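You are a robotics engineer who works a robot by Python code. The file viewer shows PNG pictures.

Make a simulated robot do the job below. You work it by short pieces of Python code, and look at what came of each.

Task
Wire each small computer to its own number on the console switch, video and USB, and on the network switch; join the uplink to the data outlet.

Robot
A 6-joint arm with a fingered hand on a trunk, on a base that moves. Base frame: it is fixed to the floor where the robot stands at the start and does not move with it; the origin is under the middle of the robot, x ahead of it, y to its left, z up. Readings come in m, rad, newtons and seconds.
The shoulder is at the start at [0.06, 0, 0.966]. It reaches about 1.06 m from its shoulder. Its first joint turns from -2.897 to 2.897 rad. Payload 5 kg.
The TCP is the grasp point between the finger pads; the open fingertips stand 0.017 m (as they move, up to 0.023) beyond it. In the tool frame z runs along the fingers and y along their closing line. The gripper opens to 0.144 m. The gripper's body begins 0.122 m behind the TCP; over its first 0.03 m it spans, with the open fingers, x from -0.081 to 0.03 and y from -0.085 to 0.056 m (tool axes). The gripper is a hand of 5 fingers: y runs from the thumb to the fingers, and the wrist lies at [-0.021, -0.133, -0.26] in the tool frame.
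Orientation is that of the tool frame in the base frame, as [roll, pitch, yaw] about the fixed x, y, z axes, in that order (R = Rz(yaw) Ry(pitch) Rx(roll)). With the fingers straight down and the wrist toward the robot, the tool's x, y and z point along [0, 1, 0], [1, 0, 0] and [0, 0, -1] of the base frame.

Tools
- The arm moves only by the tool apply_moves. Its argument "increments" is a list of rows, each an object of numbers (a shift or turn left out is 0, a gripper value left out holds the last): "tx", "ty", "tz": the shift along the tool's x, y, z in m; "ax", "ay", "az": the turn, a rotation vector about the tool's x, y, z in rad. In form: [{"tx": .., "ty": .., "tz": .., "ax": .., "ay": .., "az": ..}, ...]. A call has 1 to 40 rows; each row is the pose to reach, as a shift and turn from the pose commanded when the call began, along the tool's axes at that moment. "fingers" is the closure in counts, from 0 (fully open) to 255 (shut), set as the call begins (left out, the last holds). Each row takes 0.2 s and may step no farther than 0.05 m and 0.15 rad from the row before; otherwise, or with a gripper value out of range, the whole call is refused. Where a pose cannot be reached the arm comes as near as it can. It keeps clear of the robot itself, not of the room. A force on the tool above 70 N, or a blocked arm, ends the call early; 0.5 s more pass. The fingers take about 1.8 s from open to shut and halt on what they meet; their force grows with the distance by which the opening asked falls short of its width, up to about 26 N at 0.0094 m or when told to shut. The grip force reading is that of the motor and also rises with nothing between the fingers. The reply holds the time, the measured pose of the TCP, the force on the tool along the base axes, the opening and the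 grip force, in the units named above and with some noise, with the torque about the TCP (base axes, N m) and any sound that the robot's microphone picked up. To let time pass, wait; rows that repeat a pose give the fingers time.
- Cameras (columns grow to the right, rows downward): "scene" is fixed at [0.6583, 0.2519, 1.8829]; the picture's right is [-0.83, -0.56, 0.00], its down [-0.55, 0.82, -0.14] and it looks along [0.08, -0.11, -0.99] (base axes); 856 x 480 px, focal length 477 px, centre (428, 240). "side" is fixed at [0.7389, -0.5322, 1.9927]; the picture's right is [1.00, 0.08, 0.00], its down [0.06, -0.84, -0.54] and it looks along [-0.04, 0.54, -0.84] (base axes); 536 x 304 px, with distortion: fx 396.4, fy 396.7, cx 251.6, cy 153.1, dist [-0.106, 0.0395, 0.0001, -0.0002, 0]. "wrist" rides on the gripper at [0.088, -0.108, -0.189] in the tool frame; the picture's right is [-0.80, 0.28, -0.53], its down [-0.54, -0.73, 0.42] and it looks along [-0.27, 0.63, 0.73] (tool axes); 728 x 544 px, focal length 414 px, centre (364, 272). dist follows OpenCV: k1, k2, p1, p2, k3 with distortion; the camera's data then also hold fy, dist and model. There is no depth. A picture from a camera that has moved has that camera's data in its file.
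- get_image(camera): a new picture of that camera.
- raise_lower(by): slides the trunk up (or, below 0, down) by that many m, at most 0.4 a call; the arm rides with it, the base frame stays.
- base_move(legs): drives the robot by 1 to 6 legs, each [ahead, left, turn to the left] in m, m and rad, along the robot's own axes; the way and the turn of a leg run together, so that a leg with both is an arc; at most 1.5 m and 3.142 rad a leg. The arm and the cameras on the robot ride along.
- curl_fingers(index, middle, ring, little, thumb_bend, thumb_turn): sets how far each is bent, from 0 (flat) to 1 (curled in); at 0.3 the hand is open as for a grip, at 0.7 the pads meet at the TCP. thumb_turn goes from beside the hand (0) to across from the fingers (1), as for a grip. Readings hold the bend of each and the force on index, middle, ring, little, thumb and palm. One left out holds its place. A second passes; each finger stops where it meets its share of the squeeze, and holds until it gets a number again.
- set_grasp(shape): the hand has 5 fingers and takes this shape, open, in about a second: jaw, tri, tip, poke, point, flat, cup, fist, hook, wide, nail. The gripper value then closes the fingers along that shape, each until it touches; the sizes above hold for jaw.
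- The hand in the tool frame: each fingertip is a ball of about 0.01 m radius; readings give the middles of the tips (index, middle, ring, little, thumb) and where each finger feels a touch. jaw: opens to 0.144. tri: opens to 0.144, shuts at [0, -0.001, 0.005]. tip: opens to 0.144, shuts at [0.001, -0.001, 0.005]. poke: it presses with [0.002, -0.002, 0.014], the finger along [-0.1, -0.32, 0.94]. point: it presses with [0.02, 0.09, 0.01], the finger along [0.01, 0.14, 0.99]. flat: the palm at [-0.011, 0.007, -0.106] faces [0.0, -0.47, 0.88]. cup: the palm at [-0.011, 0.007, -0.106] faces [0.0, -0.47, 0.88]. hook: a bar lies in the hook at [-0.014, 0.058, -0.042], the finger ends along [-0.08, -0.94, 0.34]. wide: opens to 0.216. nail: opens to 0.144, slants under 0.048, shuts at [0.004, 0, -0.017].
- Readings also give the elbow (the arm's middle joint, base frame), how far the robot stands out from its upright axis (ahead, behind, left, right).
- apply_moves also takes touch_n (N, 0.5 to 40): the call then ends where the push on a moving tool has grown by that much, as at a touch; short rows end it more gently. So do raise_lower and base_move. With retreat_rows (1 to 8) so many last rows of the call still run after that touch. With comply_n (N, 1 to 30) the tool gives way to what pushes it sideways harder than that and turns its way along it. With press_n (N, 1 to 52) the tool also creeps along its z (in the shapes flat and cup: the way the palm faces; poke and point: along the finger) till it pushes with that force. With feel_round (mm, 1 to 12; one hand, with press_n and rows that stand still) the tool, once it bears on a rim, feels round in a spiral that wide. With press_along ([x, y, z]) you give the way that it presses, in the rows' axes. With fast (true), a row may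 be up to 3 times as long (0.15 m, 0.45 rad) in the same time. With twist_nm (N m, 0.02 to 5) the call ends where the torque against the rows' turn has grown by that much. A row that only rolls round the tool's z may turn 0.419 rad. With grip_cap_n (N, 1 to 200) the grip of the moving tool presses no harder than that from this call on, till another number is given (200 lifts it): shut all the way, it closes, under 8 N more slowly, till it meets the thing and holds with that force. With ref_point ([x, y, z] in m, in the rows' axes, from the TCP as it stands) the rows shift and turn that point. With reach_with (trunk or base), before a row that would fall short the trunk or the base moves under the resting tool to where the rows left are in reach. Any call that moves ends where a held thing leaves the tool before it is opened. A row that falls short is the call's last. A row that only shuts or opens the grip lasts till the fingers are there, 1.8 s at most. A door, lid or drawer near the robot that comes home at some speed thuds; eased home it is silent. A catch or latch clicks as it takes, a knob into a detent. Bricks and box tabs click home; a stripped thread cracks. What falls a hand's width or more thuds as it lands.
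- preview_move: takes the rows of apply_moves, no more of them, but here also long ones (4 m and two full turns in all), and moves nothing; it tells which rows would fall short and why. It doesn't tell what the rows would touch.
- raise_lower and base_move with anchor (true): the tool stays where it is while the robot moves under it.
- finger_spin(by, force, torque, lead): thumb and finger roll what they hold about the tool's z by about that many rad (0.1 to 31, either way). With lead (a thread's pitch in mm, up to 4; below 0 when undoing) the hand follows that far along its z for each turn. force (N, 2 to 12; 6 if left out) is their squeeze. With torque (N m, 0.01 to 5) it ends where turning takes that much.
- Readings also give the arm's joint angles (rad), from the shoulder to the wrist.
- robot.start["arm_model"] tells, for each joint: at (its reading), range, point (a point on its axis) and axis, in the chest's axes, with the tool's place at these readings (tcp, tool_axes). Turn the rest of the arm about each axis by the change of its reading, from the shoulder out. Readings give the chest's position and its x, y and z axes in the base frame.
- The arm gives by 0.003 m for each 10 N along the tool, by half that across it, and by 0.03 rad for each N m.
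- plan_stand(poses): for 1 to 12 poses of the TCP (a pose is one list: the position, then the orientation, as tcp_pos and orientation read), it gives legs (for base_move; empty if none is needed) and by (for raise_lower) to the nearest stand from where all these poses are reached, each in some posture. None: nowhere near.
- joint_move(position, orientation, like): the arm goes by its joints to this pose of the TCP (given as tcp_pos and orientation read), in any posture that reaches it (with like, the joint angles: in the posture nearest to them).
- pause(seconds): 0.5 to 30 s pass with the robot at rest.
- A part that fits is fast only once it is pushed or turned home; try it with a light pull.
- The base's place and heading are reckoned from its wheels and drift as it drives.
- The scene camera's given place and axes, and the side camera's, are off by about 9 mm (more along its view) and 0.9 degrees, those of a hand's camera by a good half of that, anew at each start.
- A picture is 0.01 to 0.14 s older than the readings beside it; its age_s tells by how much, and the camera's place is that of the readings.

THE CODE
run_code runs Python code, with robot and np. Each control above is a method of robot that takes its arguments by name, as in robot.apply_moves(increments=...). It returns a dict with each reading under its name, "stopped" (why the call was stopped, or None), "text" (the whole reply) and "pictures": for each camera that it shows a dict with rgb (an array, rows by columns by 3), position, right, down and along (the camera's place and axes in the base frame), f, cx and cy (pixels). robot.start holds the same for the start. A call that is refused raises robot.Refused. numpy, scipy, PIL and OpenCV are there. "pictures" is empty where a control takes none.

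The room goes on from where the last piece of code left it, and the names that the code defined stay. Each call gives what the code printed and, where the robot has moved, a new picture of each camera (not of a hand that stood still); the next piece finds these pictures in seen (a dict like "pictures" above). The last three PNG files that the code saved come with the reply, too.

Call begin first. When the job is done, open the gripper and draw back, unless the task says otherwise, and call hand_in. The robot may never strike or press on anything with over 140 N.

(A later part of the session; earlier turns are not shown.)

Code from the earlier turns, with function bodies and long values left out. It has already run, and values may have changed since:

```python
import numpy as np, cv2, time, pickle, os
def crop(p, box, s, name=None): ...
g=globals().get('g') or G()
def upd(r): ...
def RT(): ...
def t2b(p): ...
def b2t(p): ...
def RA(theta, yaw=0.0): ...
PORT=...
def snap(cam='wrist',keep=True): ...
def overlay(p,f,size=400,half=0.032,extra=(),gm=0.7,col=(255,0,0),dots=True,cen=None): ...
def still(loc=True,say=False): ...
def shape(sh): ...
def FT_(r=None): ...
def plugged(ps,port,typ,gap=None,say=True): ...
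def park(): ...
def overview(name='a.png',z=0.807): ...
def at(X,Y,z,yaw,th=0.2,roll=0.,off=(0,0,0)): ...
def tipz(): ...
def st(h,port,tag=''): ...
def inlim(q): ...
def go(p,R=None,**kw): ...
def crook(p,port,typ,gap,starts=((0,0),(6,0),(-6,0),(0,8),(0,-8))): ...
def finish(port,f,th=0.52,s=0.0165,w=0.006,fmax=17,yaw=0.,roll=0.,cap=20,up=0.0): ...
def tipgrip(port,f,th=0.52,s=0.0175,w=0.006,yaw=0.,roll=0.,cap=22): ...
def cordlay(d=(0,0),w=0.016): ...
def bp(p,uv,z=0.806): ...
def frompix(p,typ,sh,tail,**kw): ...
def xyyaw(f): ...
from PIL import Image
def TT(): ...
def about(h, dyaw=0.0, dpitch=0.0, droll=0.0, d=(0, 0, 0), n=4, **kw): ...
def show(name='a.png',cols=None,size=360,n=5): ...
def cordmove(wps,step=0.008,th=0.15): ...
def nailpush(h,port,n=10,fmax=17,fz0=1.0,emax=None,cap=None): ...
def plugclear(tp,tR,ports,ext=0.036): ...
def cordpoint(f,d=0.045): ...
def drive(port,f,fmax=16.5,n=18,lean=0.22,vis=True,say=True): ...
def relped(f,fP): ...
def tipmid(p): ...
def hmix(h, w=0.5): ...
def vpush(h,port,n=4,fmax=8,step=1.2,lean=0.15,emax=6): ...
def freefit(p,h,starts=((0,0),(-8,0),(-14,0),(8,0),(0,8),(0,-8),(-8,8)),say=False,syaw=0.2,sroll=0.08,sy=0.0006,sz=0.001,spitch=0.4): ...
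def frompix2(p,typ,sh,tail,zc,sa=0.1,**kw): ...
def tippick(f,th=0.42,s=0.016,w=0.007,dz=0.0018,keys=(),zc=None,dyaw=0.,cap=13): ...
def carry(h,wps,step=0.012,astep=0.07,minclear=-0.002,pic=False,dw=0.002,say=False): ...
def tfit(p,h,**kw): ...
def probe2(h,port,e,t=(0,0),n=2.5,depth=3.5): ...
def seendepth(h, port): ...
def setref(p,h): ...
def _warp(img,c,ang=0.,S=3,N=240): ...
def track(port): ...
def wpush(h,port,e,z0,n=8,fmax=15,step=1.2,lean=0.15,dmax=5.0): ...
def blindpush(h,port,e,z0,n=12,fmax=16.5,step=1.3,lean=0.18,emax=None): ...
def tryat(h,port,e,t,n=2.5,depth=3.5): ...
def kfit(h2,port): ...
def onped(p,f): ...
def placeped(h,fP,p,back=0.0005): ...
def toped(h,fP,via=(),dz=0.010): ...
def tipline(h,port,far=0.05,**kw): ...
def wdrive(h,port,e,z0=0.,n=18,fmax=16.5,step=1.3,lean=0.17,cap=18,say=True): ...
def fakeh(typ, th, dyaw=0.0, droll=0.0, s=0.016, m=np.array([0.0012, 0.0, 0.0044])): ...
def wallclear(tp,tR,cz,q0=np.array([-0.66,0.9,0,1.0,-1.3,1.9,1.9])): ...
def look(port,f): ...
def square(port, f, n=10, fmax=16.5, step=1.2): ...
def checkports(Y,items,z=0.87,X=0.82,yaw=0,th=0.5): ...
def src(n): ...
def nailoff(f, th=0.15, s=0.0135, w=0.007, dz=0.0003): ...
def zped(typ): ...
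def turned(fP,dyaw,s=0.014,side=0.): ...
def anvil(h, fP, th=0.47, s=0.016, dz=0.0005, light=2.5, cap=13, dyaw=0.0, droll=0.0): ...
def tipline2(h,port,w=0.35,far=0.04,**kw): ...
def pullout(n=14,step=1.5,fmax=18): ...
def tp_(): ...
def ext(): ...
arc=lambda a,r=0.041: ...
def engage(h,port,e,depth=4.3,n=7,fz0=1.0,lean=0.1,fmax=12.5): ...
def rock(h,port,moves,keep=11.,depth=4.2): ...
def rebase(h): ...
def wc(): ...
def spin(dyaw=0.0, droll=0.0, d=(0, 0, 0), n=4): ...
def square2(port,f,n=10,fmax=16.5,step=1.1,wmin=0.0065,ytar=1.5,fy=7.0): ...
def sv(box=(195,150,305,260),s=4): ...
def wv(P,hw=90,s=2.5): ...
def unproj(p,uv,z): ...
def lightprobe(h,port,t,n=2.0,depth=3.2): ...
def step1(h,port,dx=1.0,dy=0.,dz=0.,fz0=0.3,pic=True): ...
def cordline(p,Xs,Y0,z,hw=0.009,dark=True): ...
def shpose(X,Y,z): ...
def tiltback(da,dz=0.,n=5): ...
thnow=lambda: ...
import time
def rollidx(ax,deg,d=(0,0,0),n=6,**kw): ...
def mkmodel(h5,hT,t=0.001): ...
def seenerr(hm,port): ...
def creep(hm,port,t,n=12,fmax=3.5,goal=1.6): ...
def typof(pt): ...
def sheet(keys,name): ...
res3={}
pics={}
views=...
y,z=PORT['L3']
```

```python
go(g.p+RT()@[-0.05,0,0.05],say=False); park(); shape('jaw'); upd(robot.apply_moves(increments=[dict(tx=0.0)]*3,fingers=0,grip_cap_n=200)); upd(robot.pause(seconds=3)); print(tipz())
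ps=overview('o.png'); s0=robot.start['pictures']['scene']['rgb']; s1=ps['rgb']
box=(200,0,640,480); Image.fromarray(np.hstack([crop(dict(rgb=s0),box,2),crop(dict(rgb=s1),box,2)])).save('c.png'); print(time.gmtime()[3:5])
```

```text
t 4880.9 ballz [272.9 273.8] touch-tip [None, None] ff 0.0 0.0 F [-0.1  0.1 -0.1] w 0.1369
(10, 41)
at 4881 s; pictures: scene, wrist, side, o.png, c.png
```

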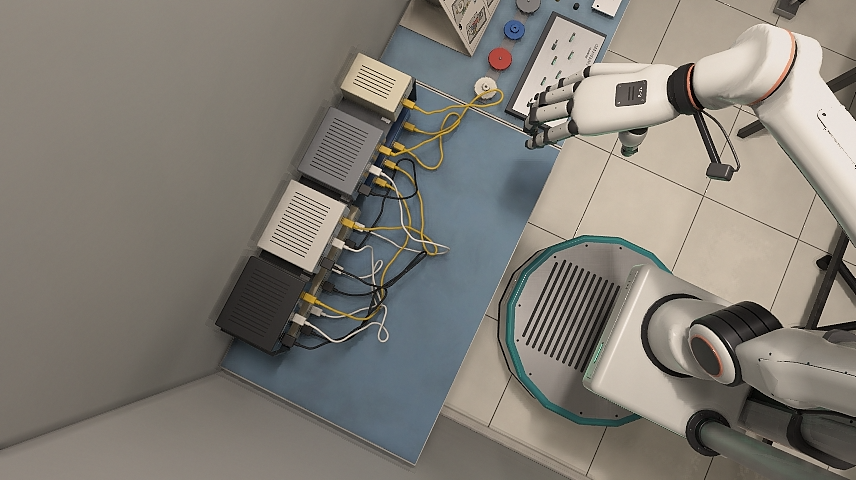

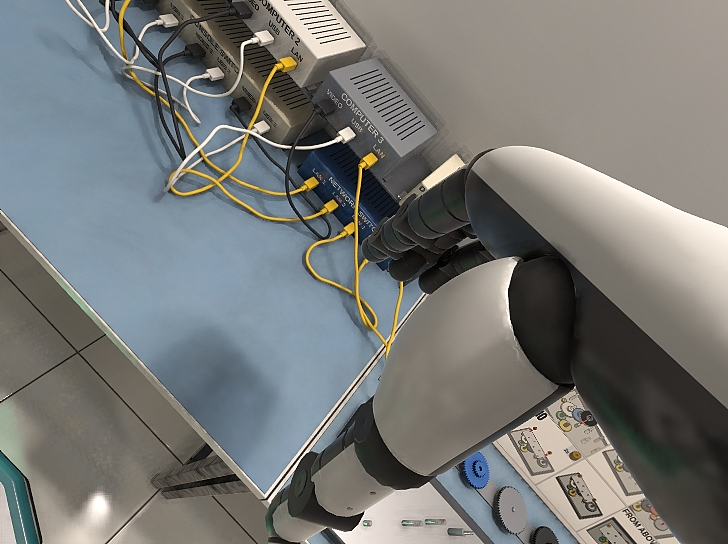

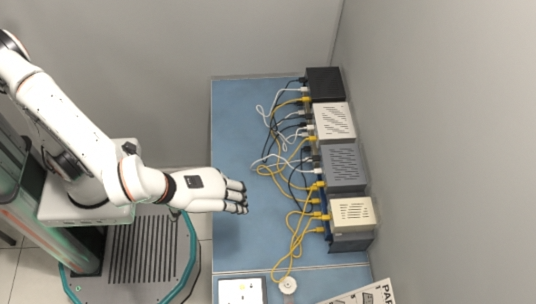

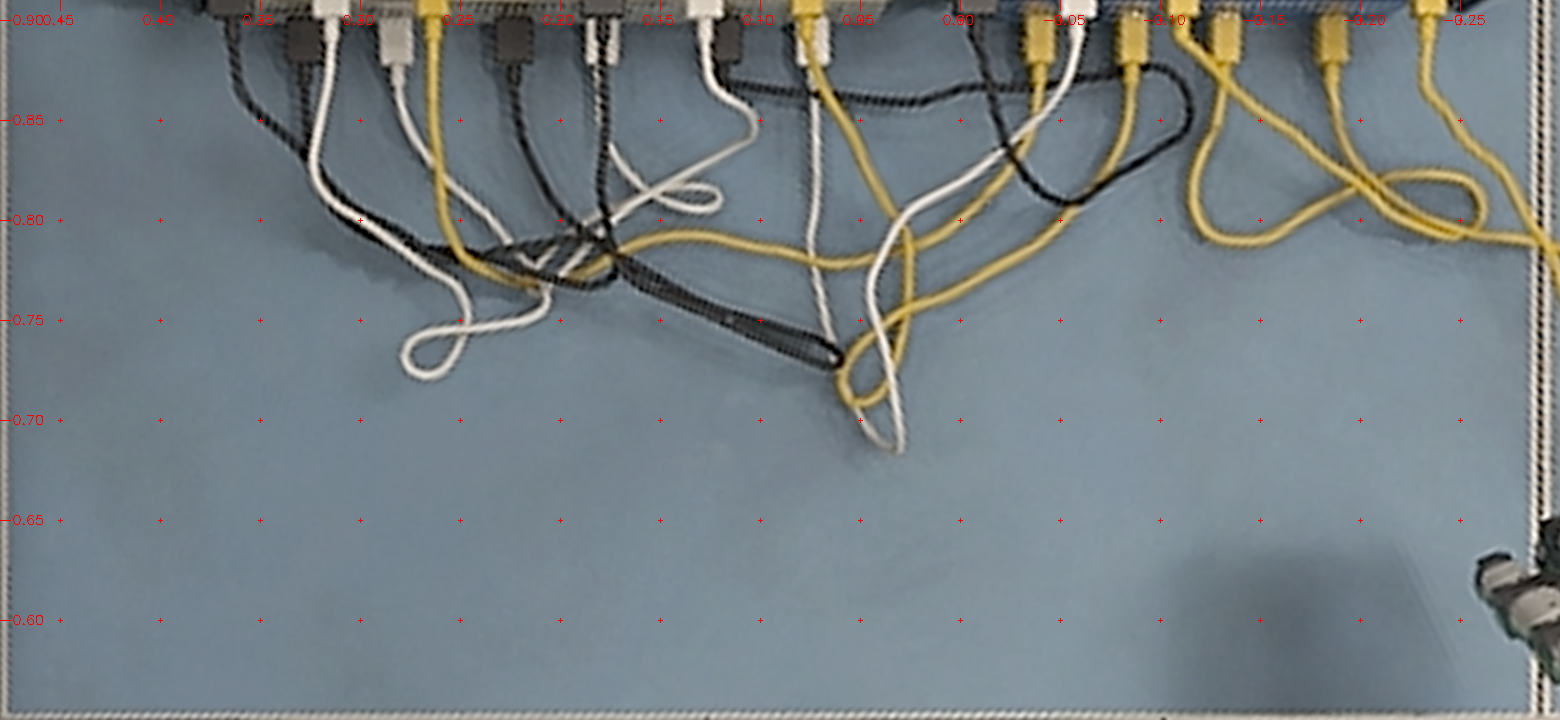

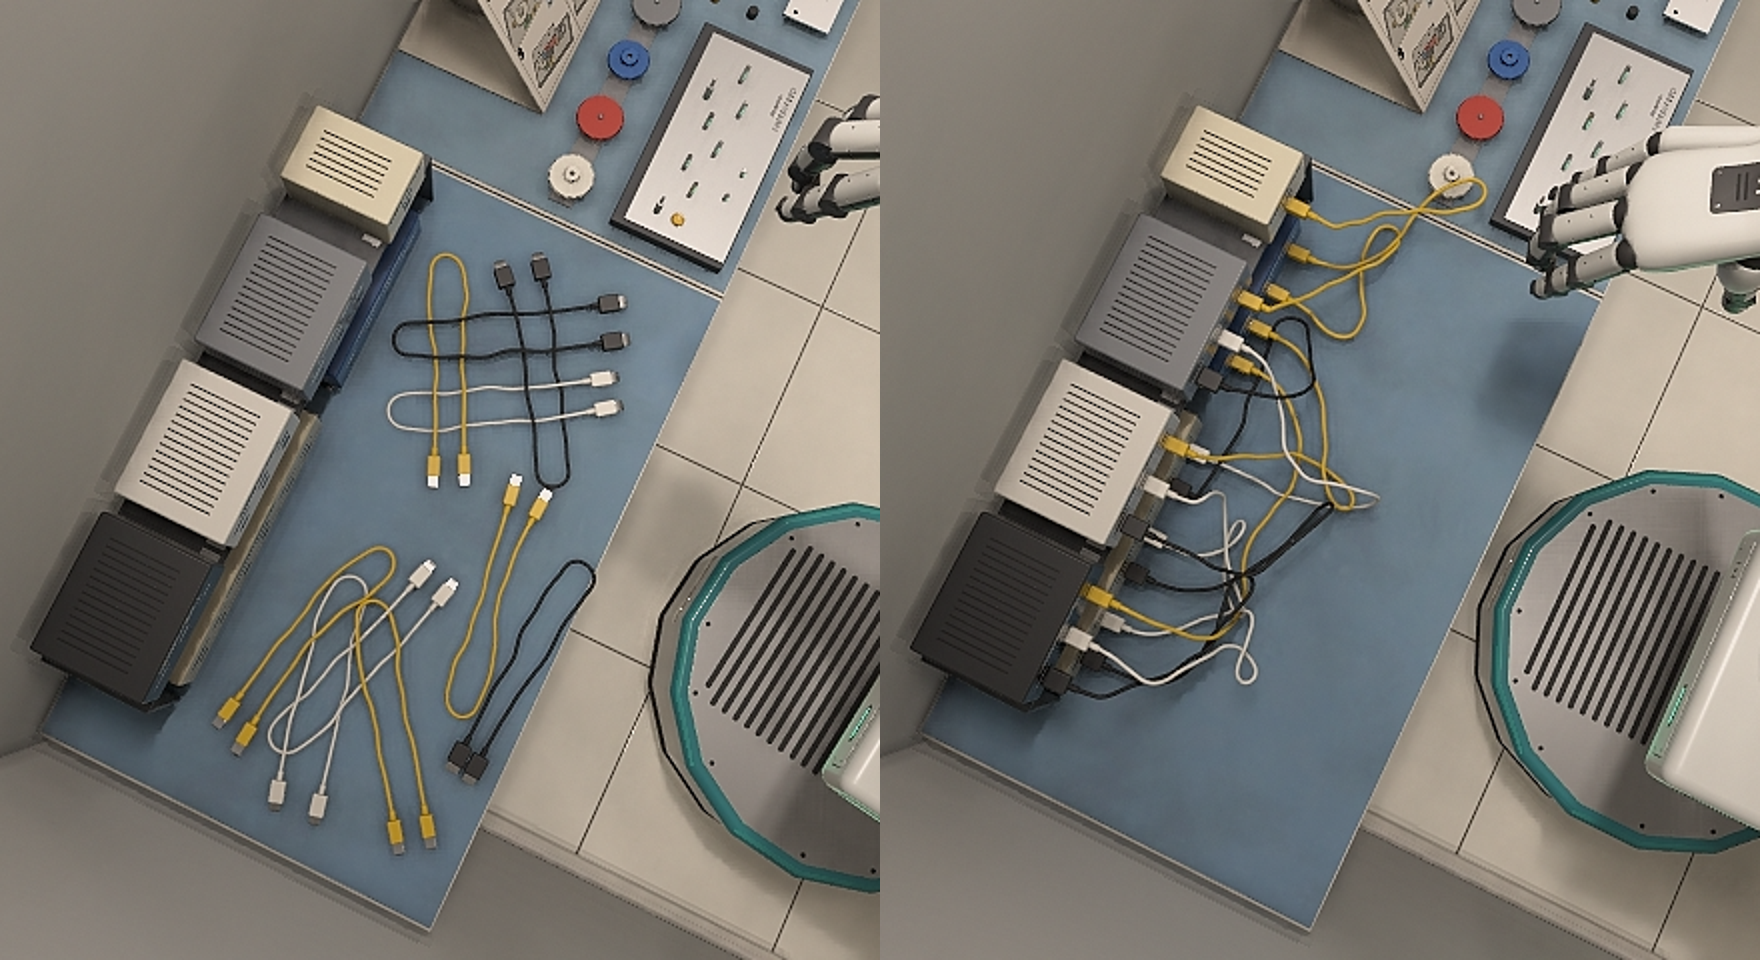

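Request:
hand_in()

```text
Handed in.
```

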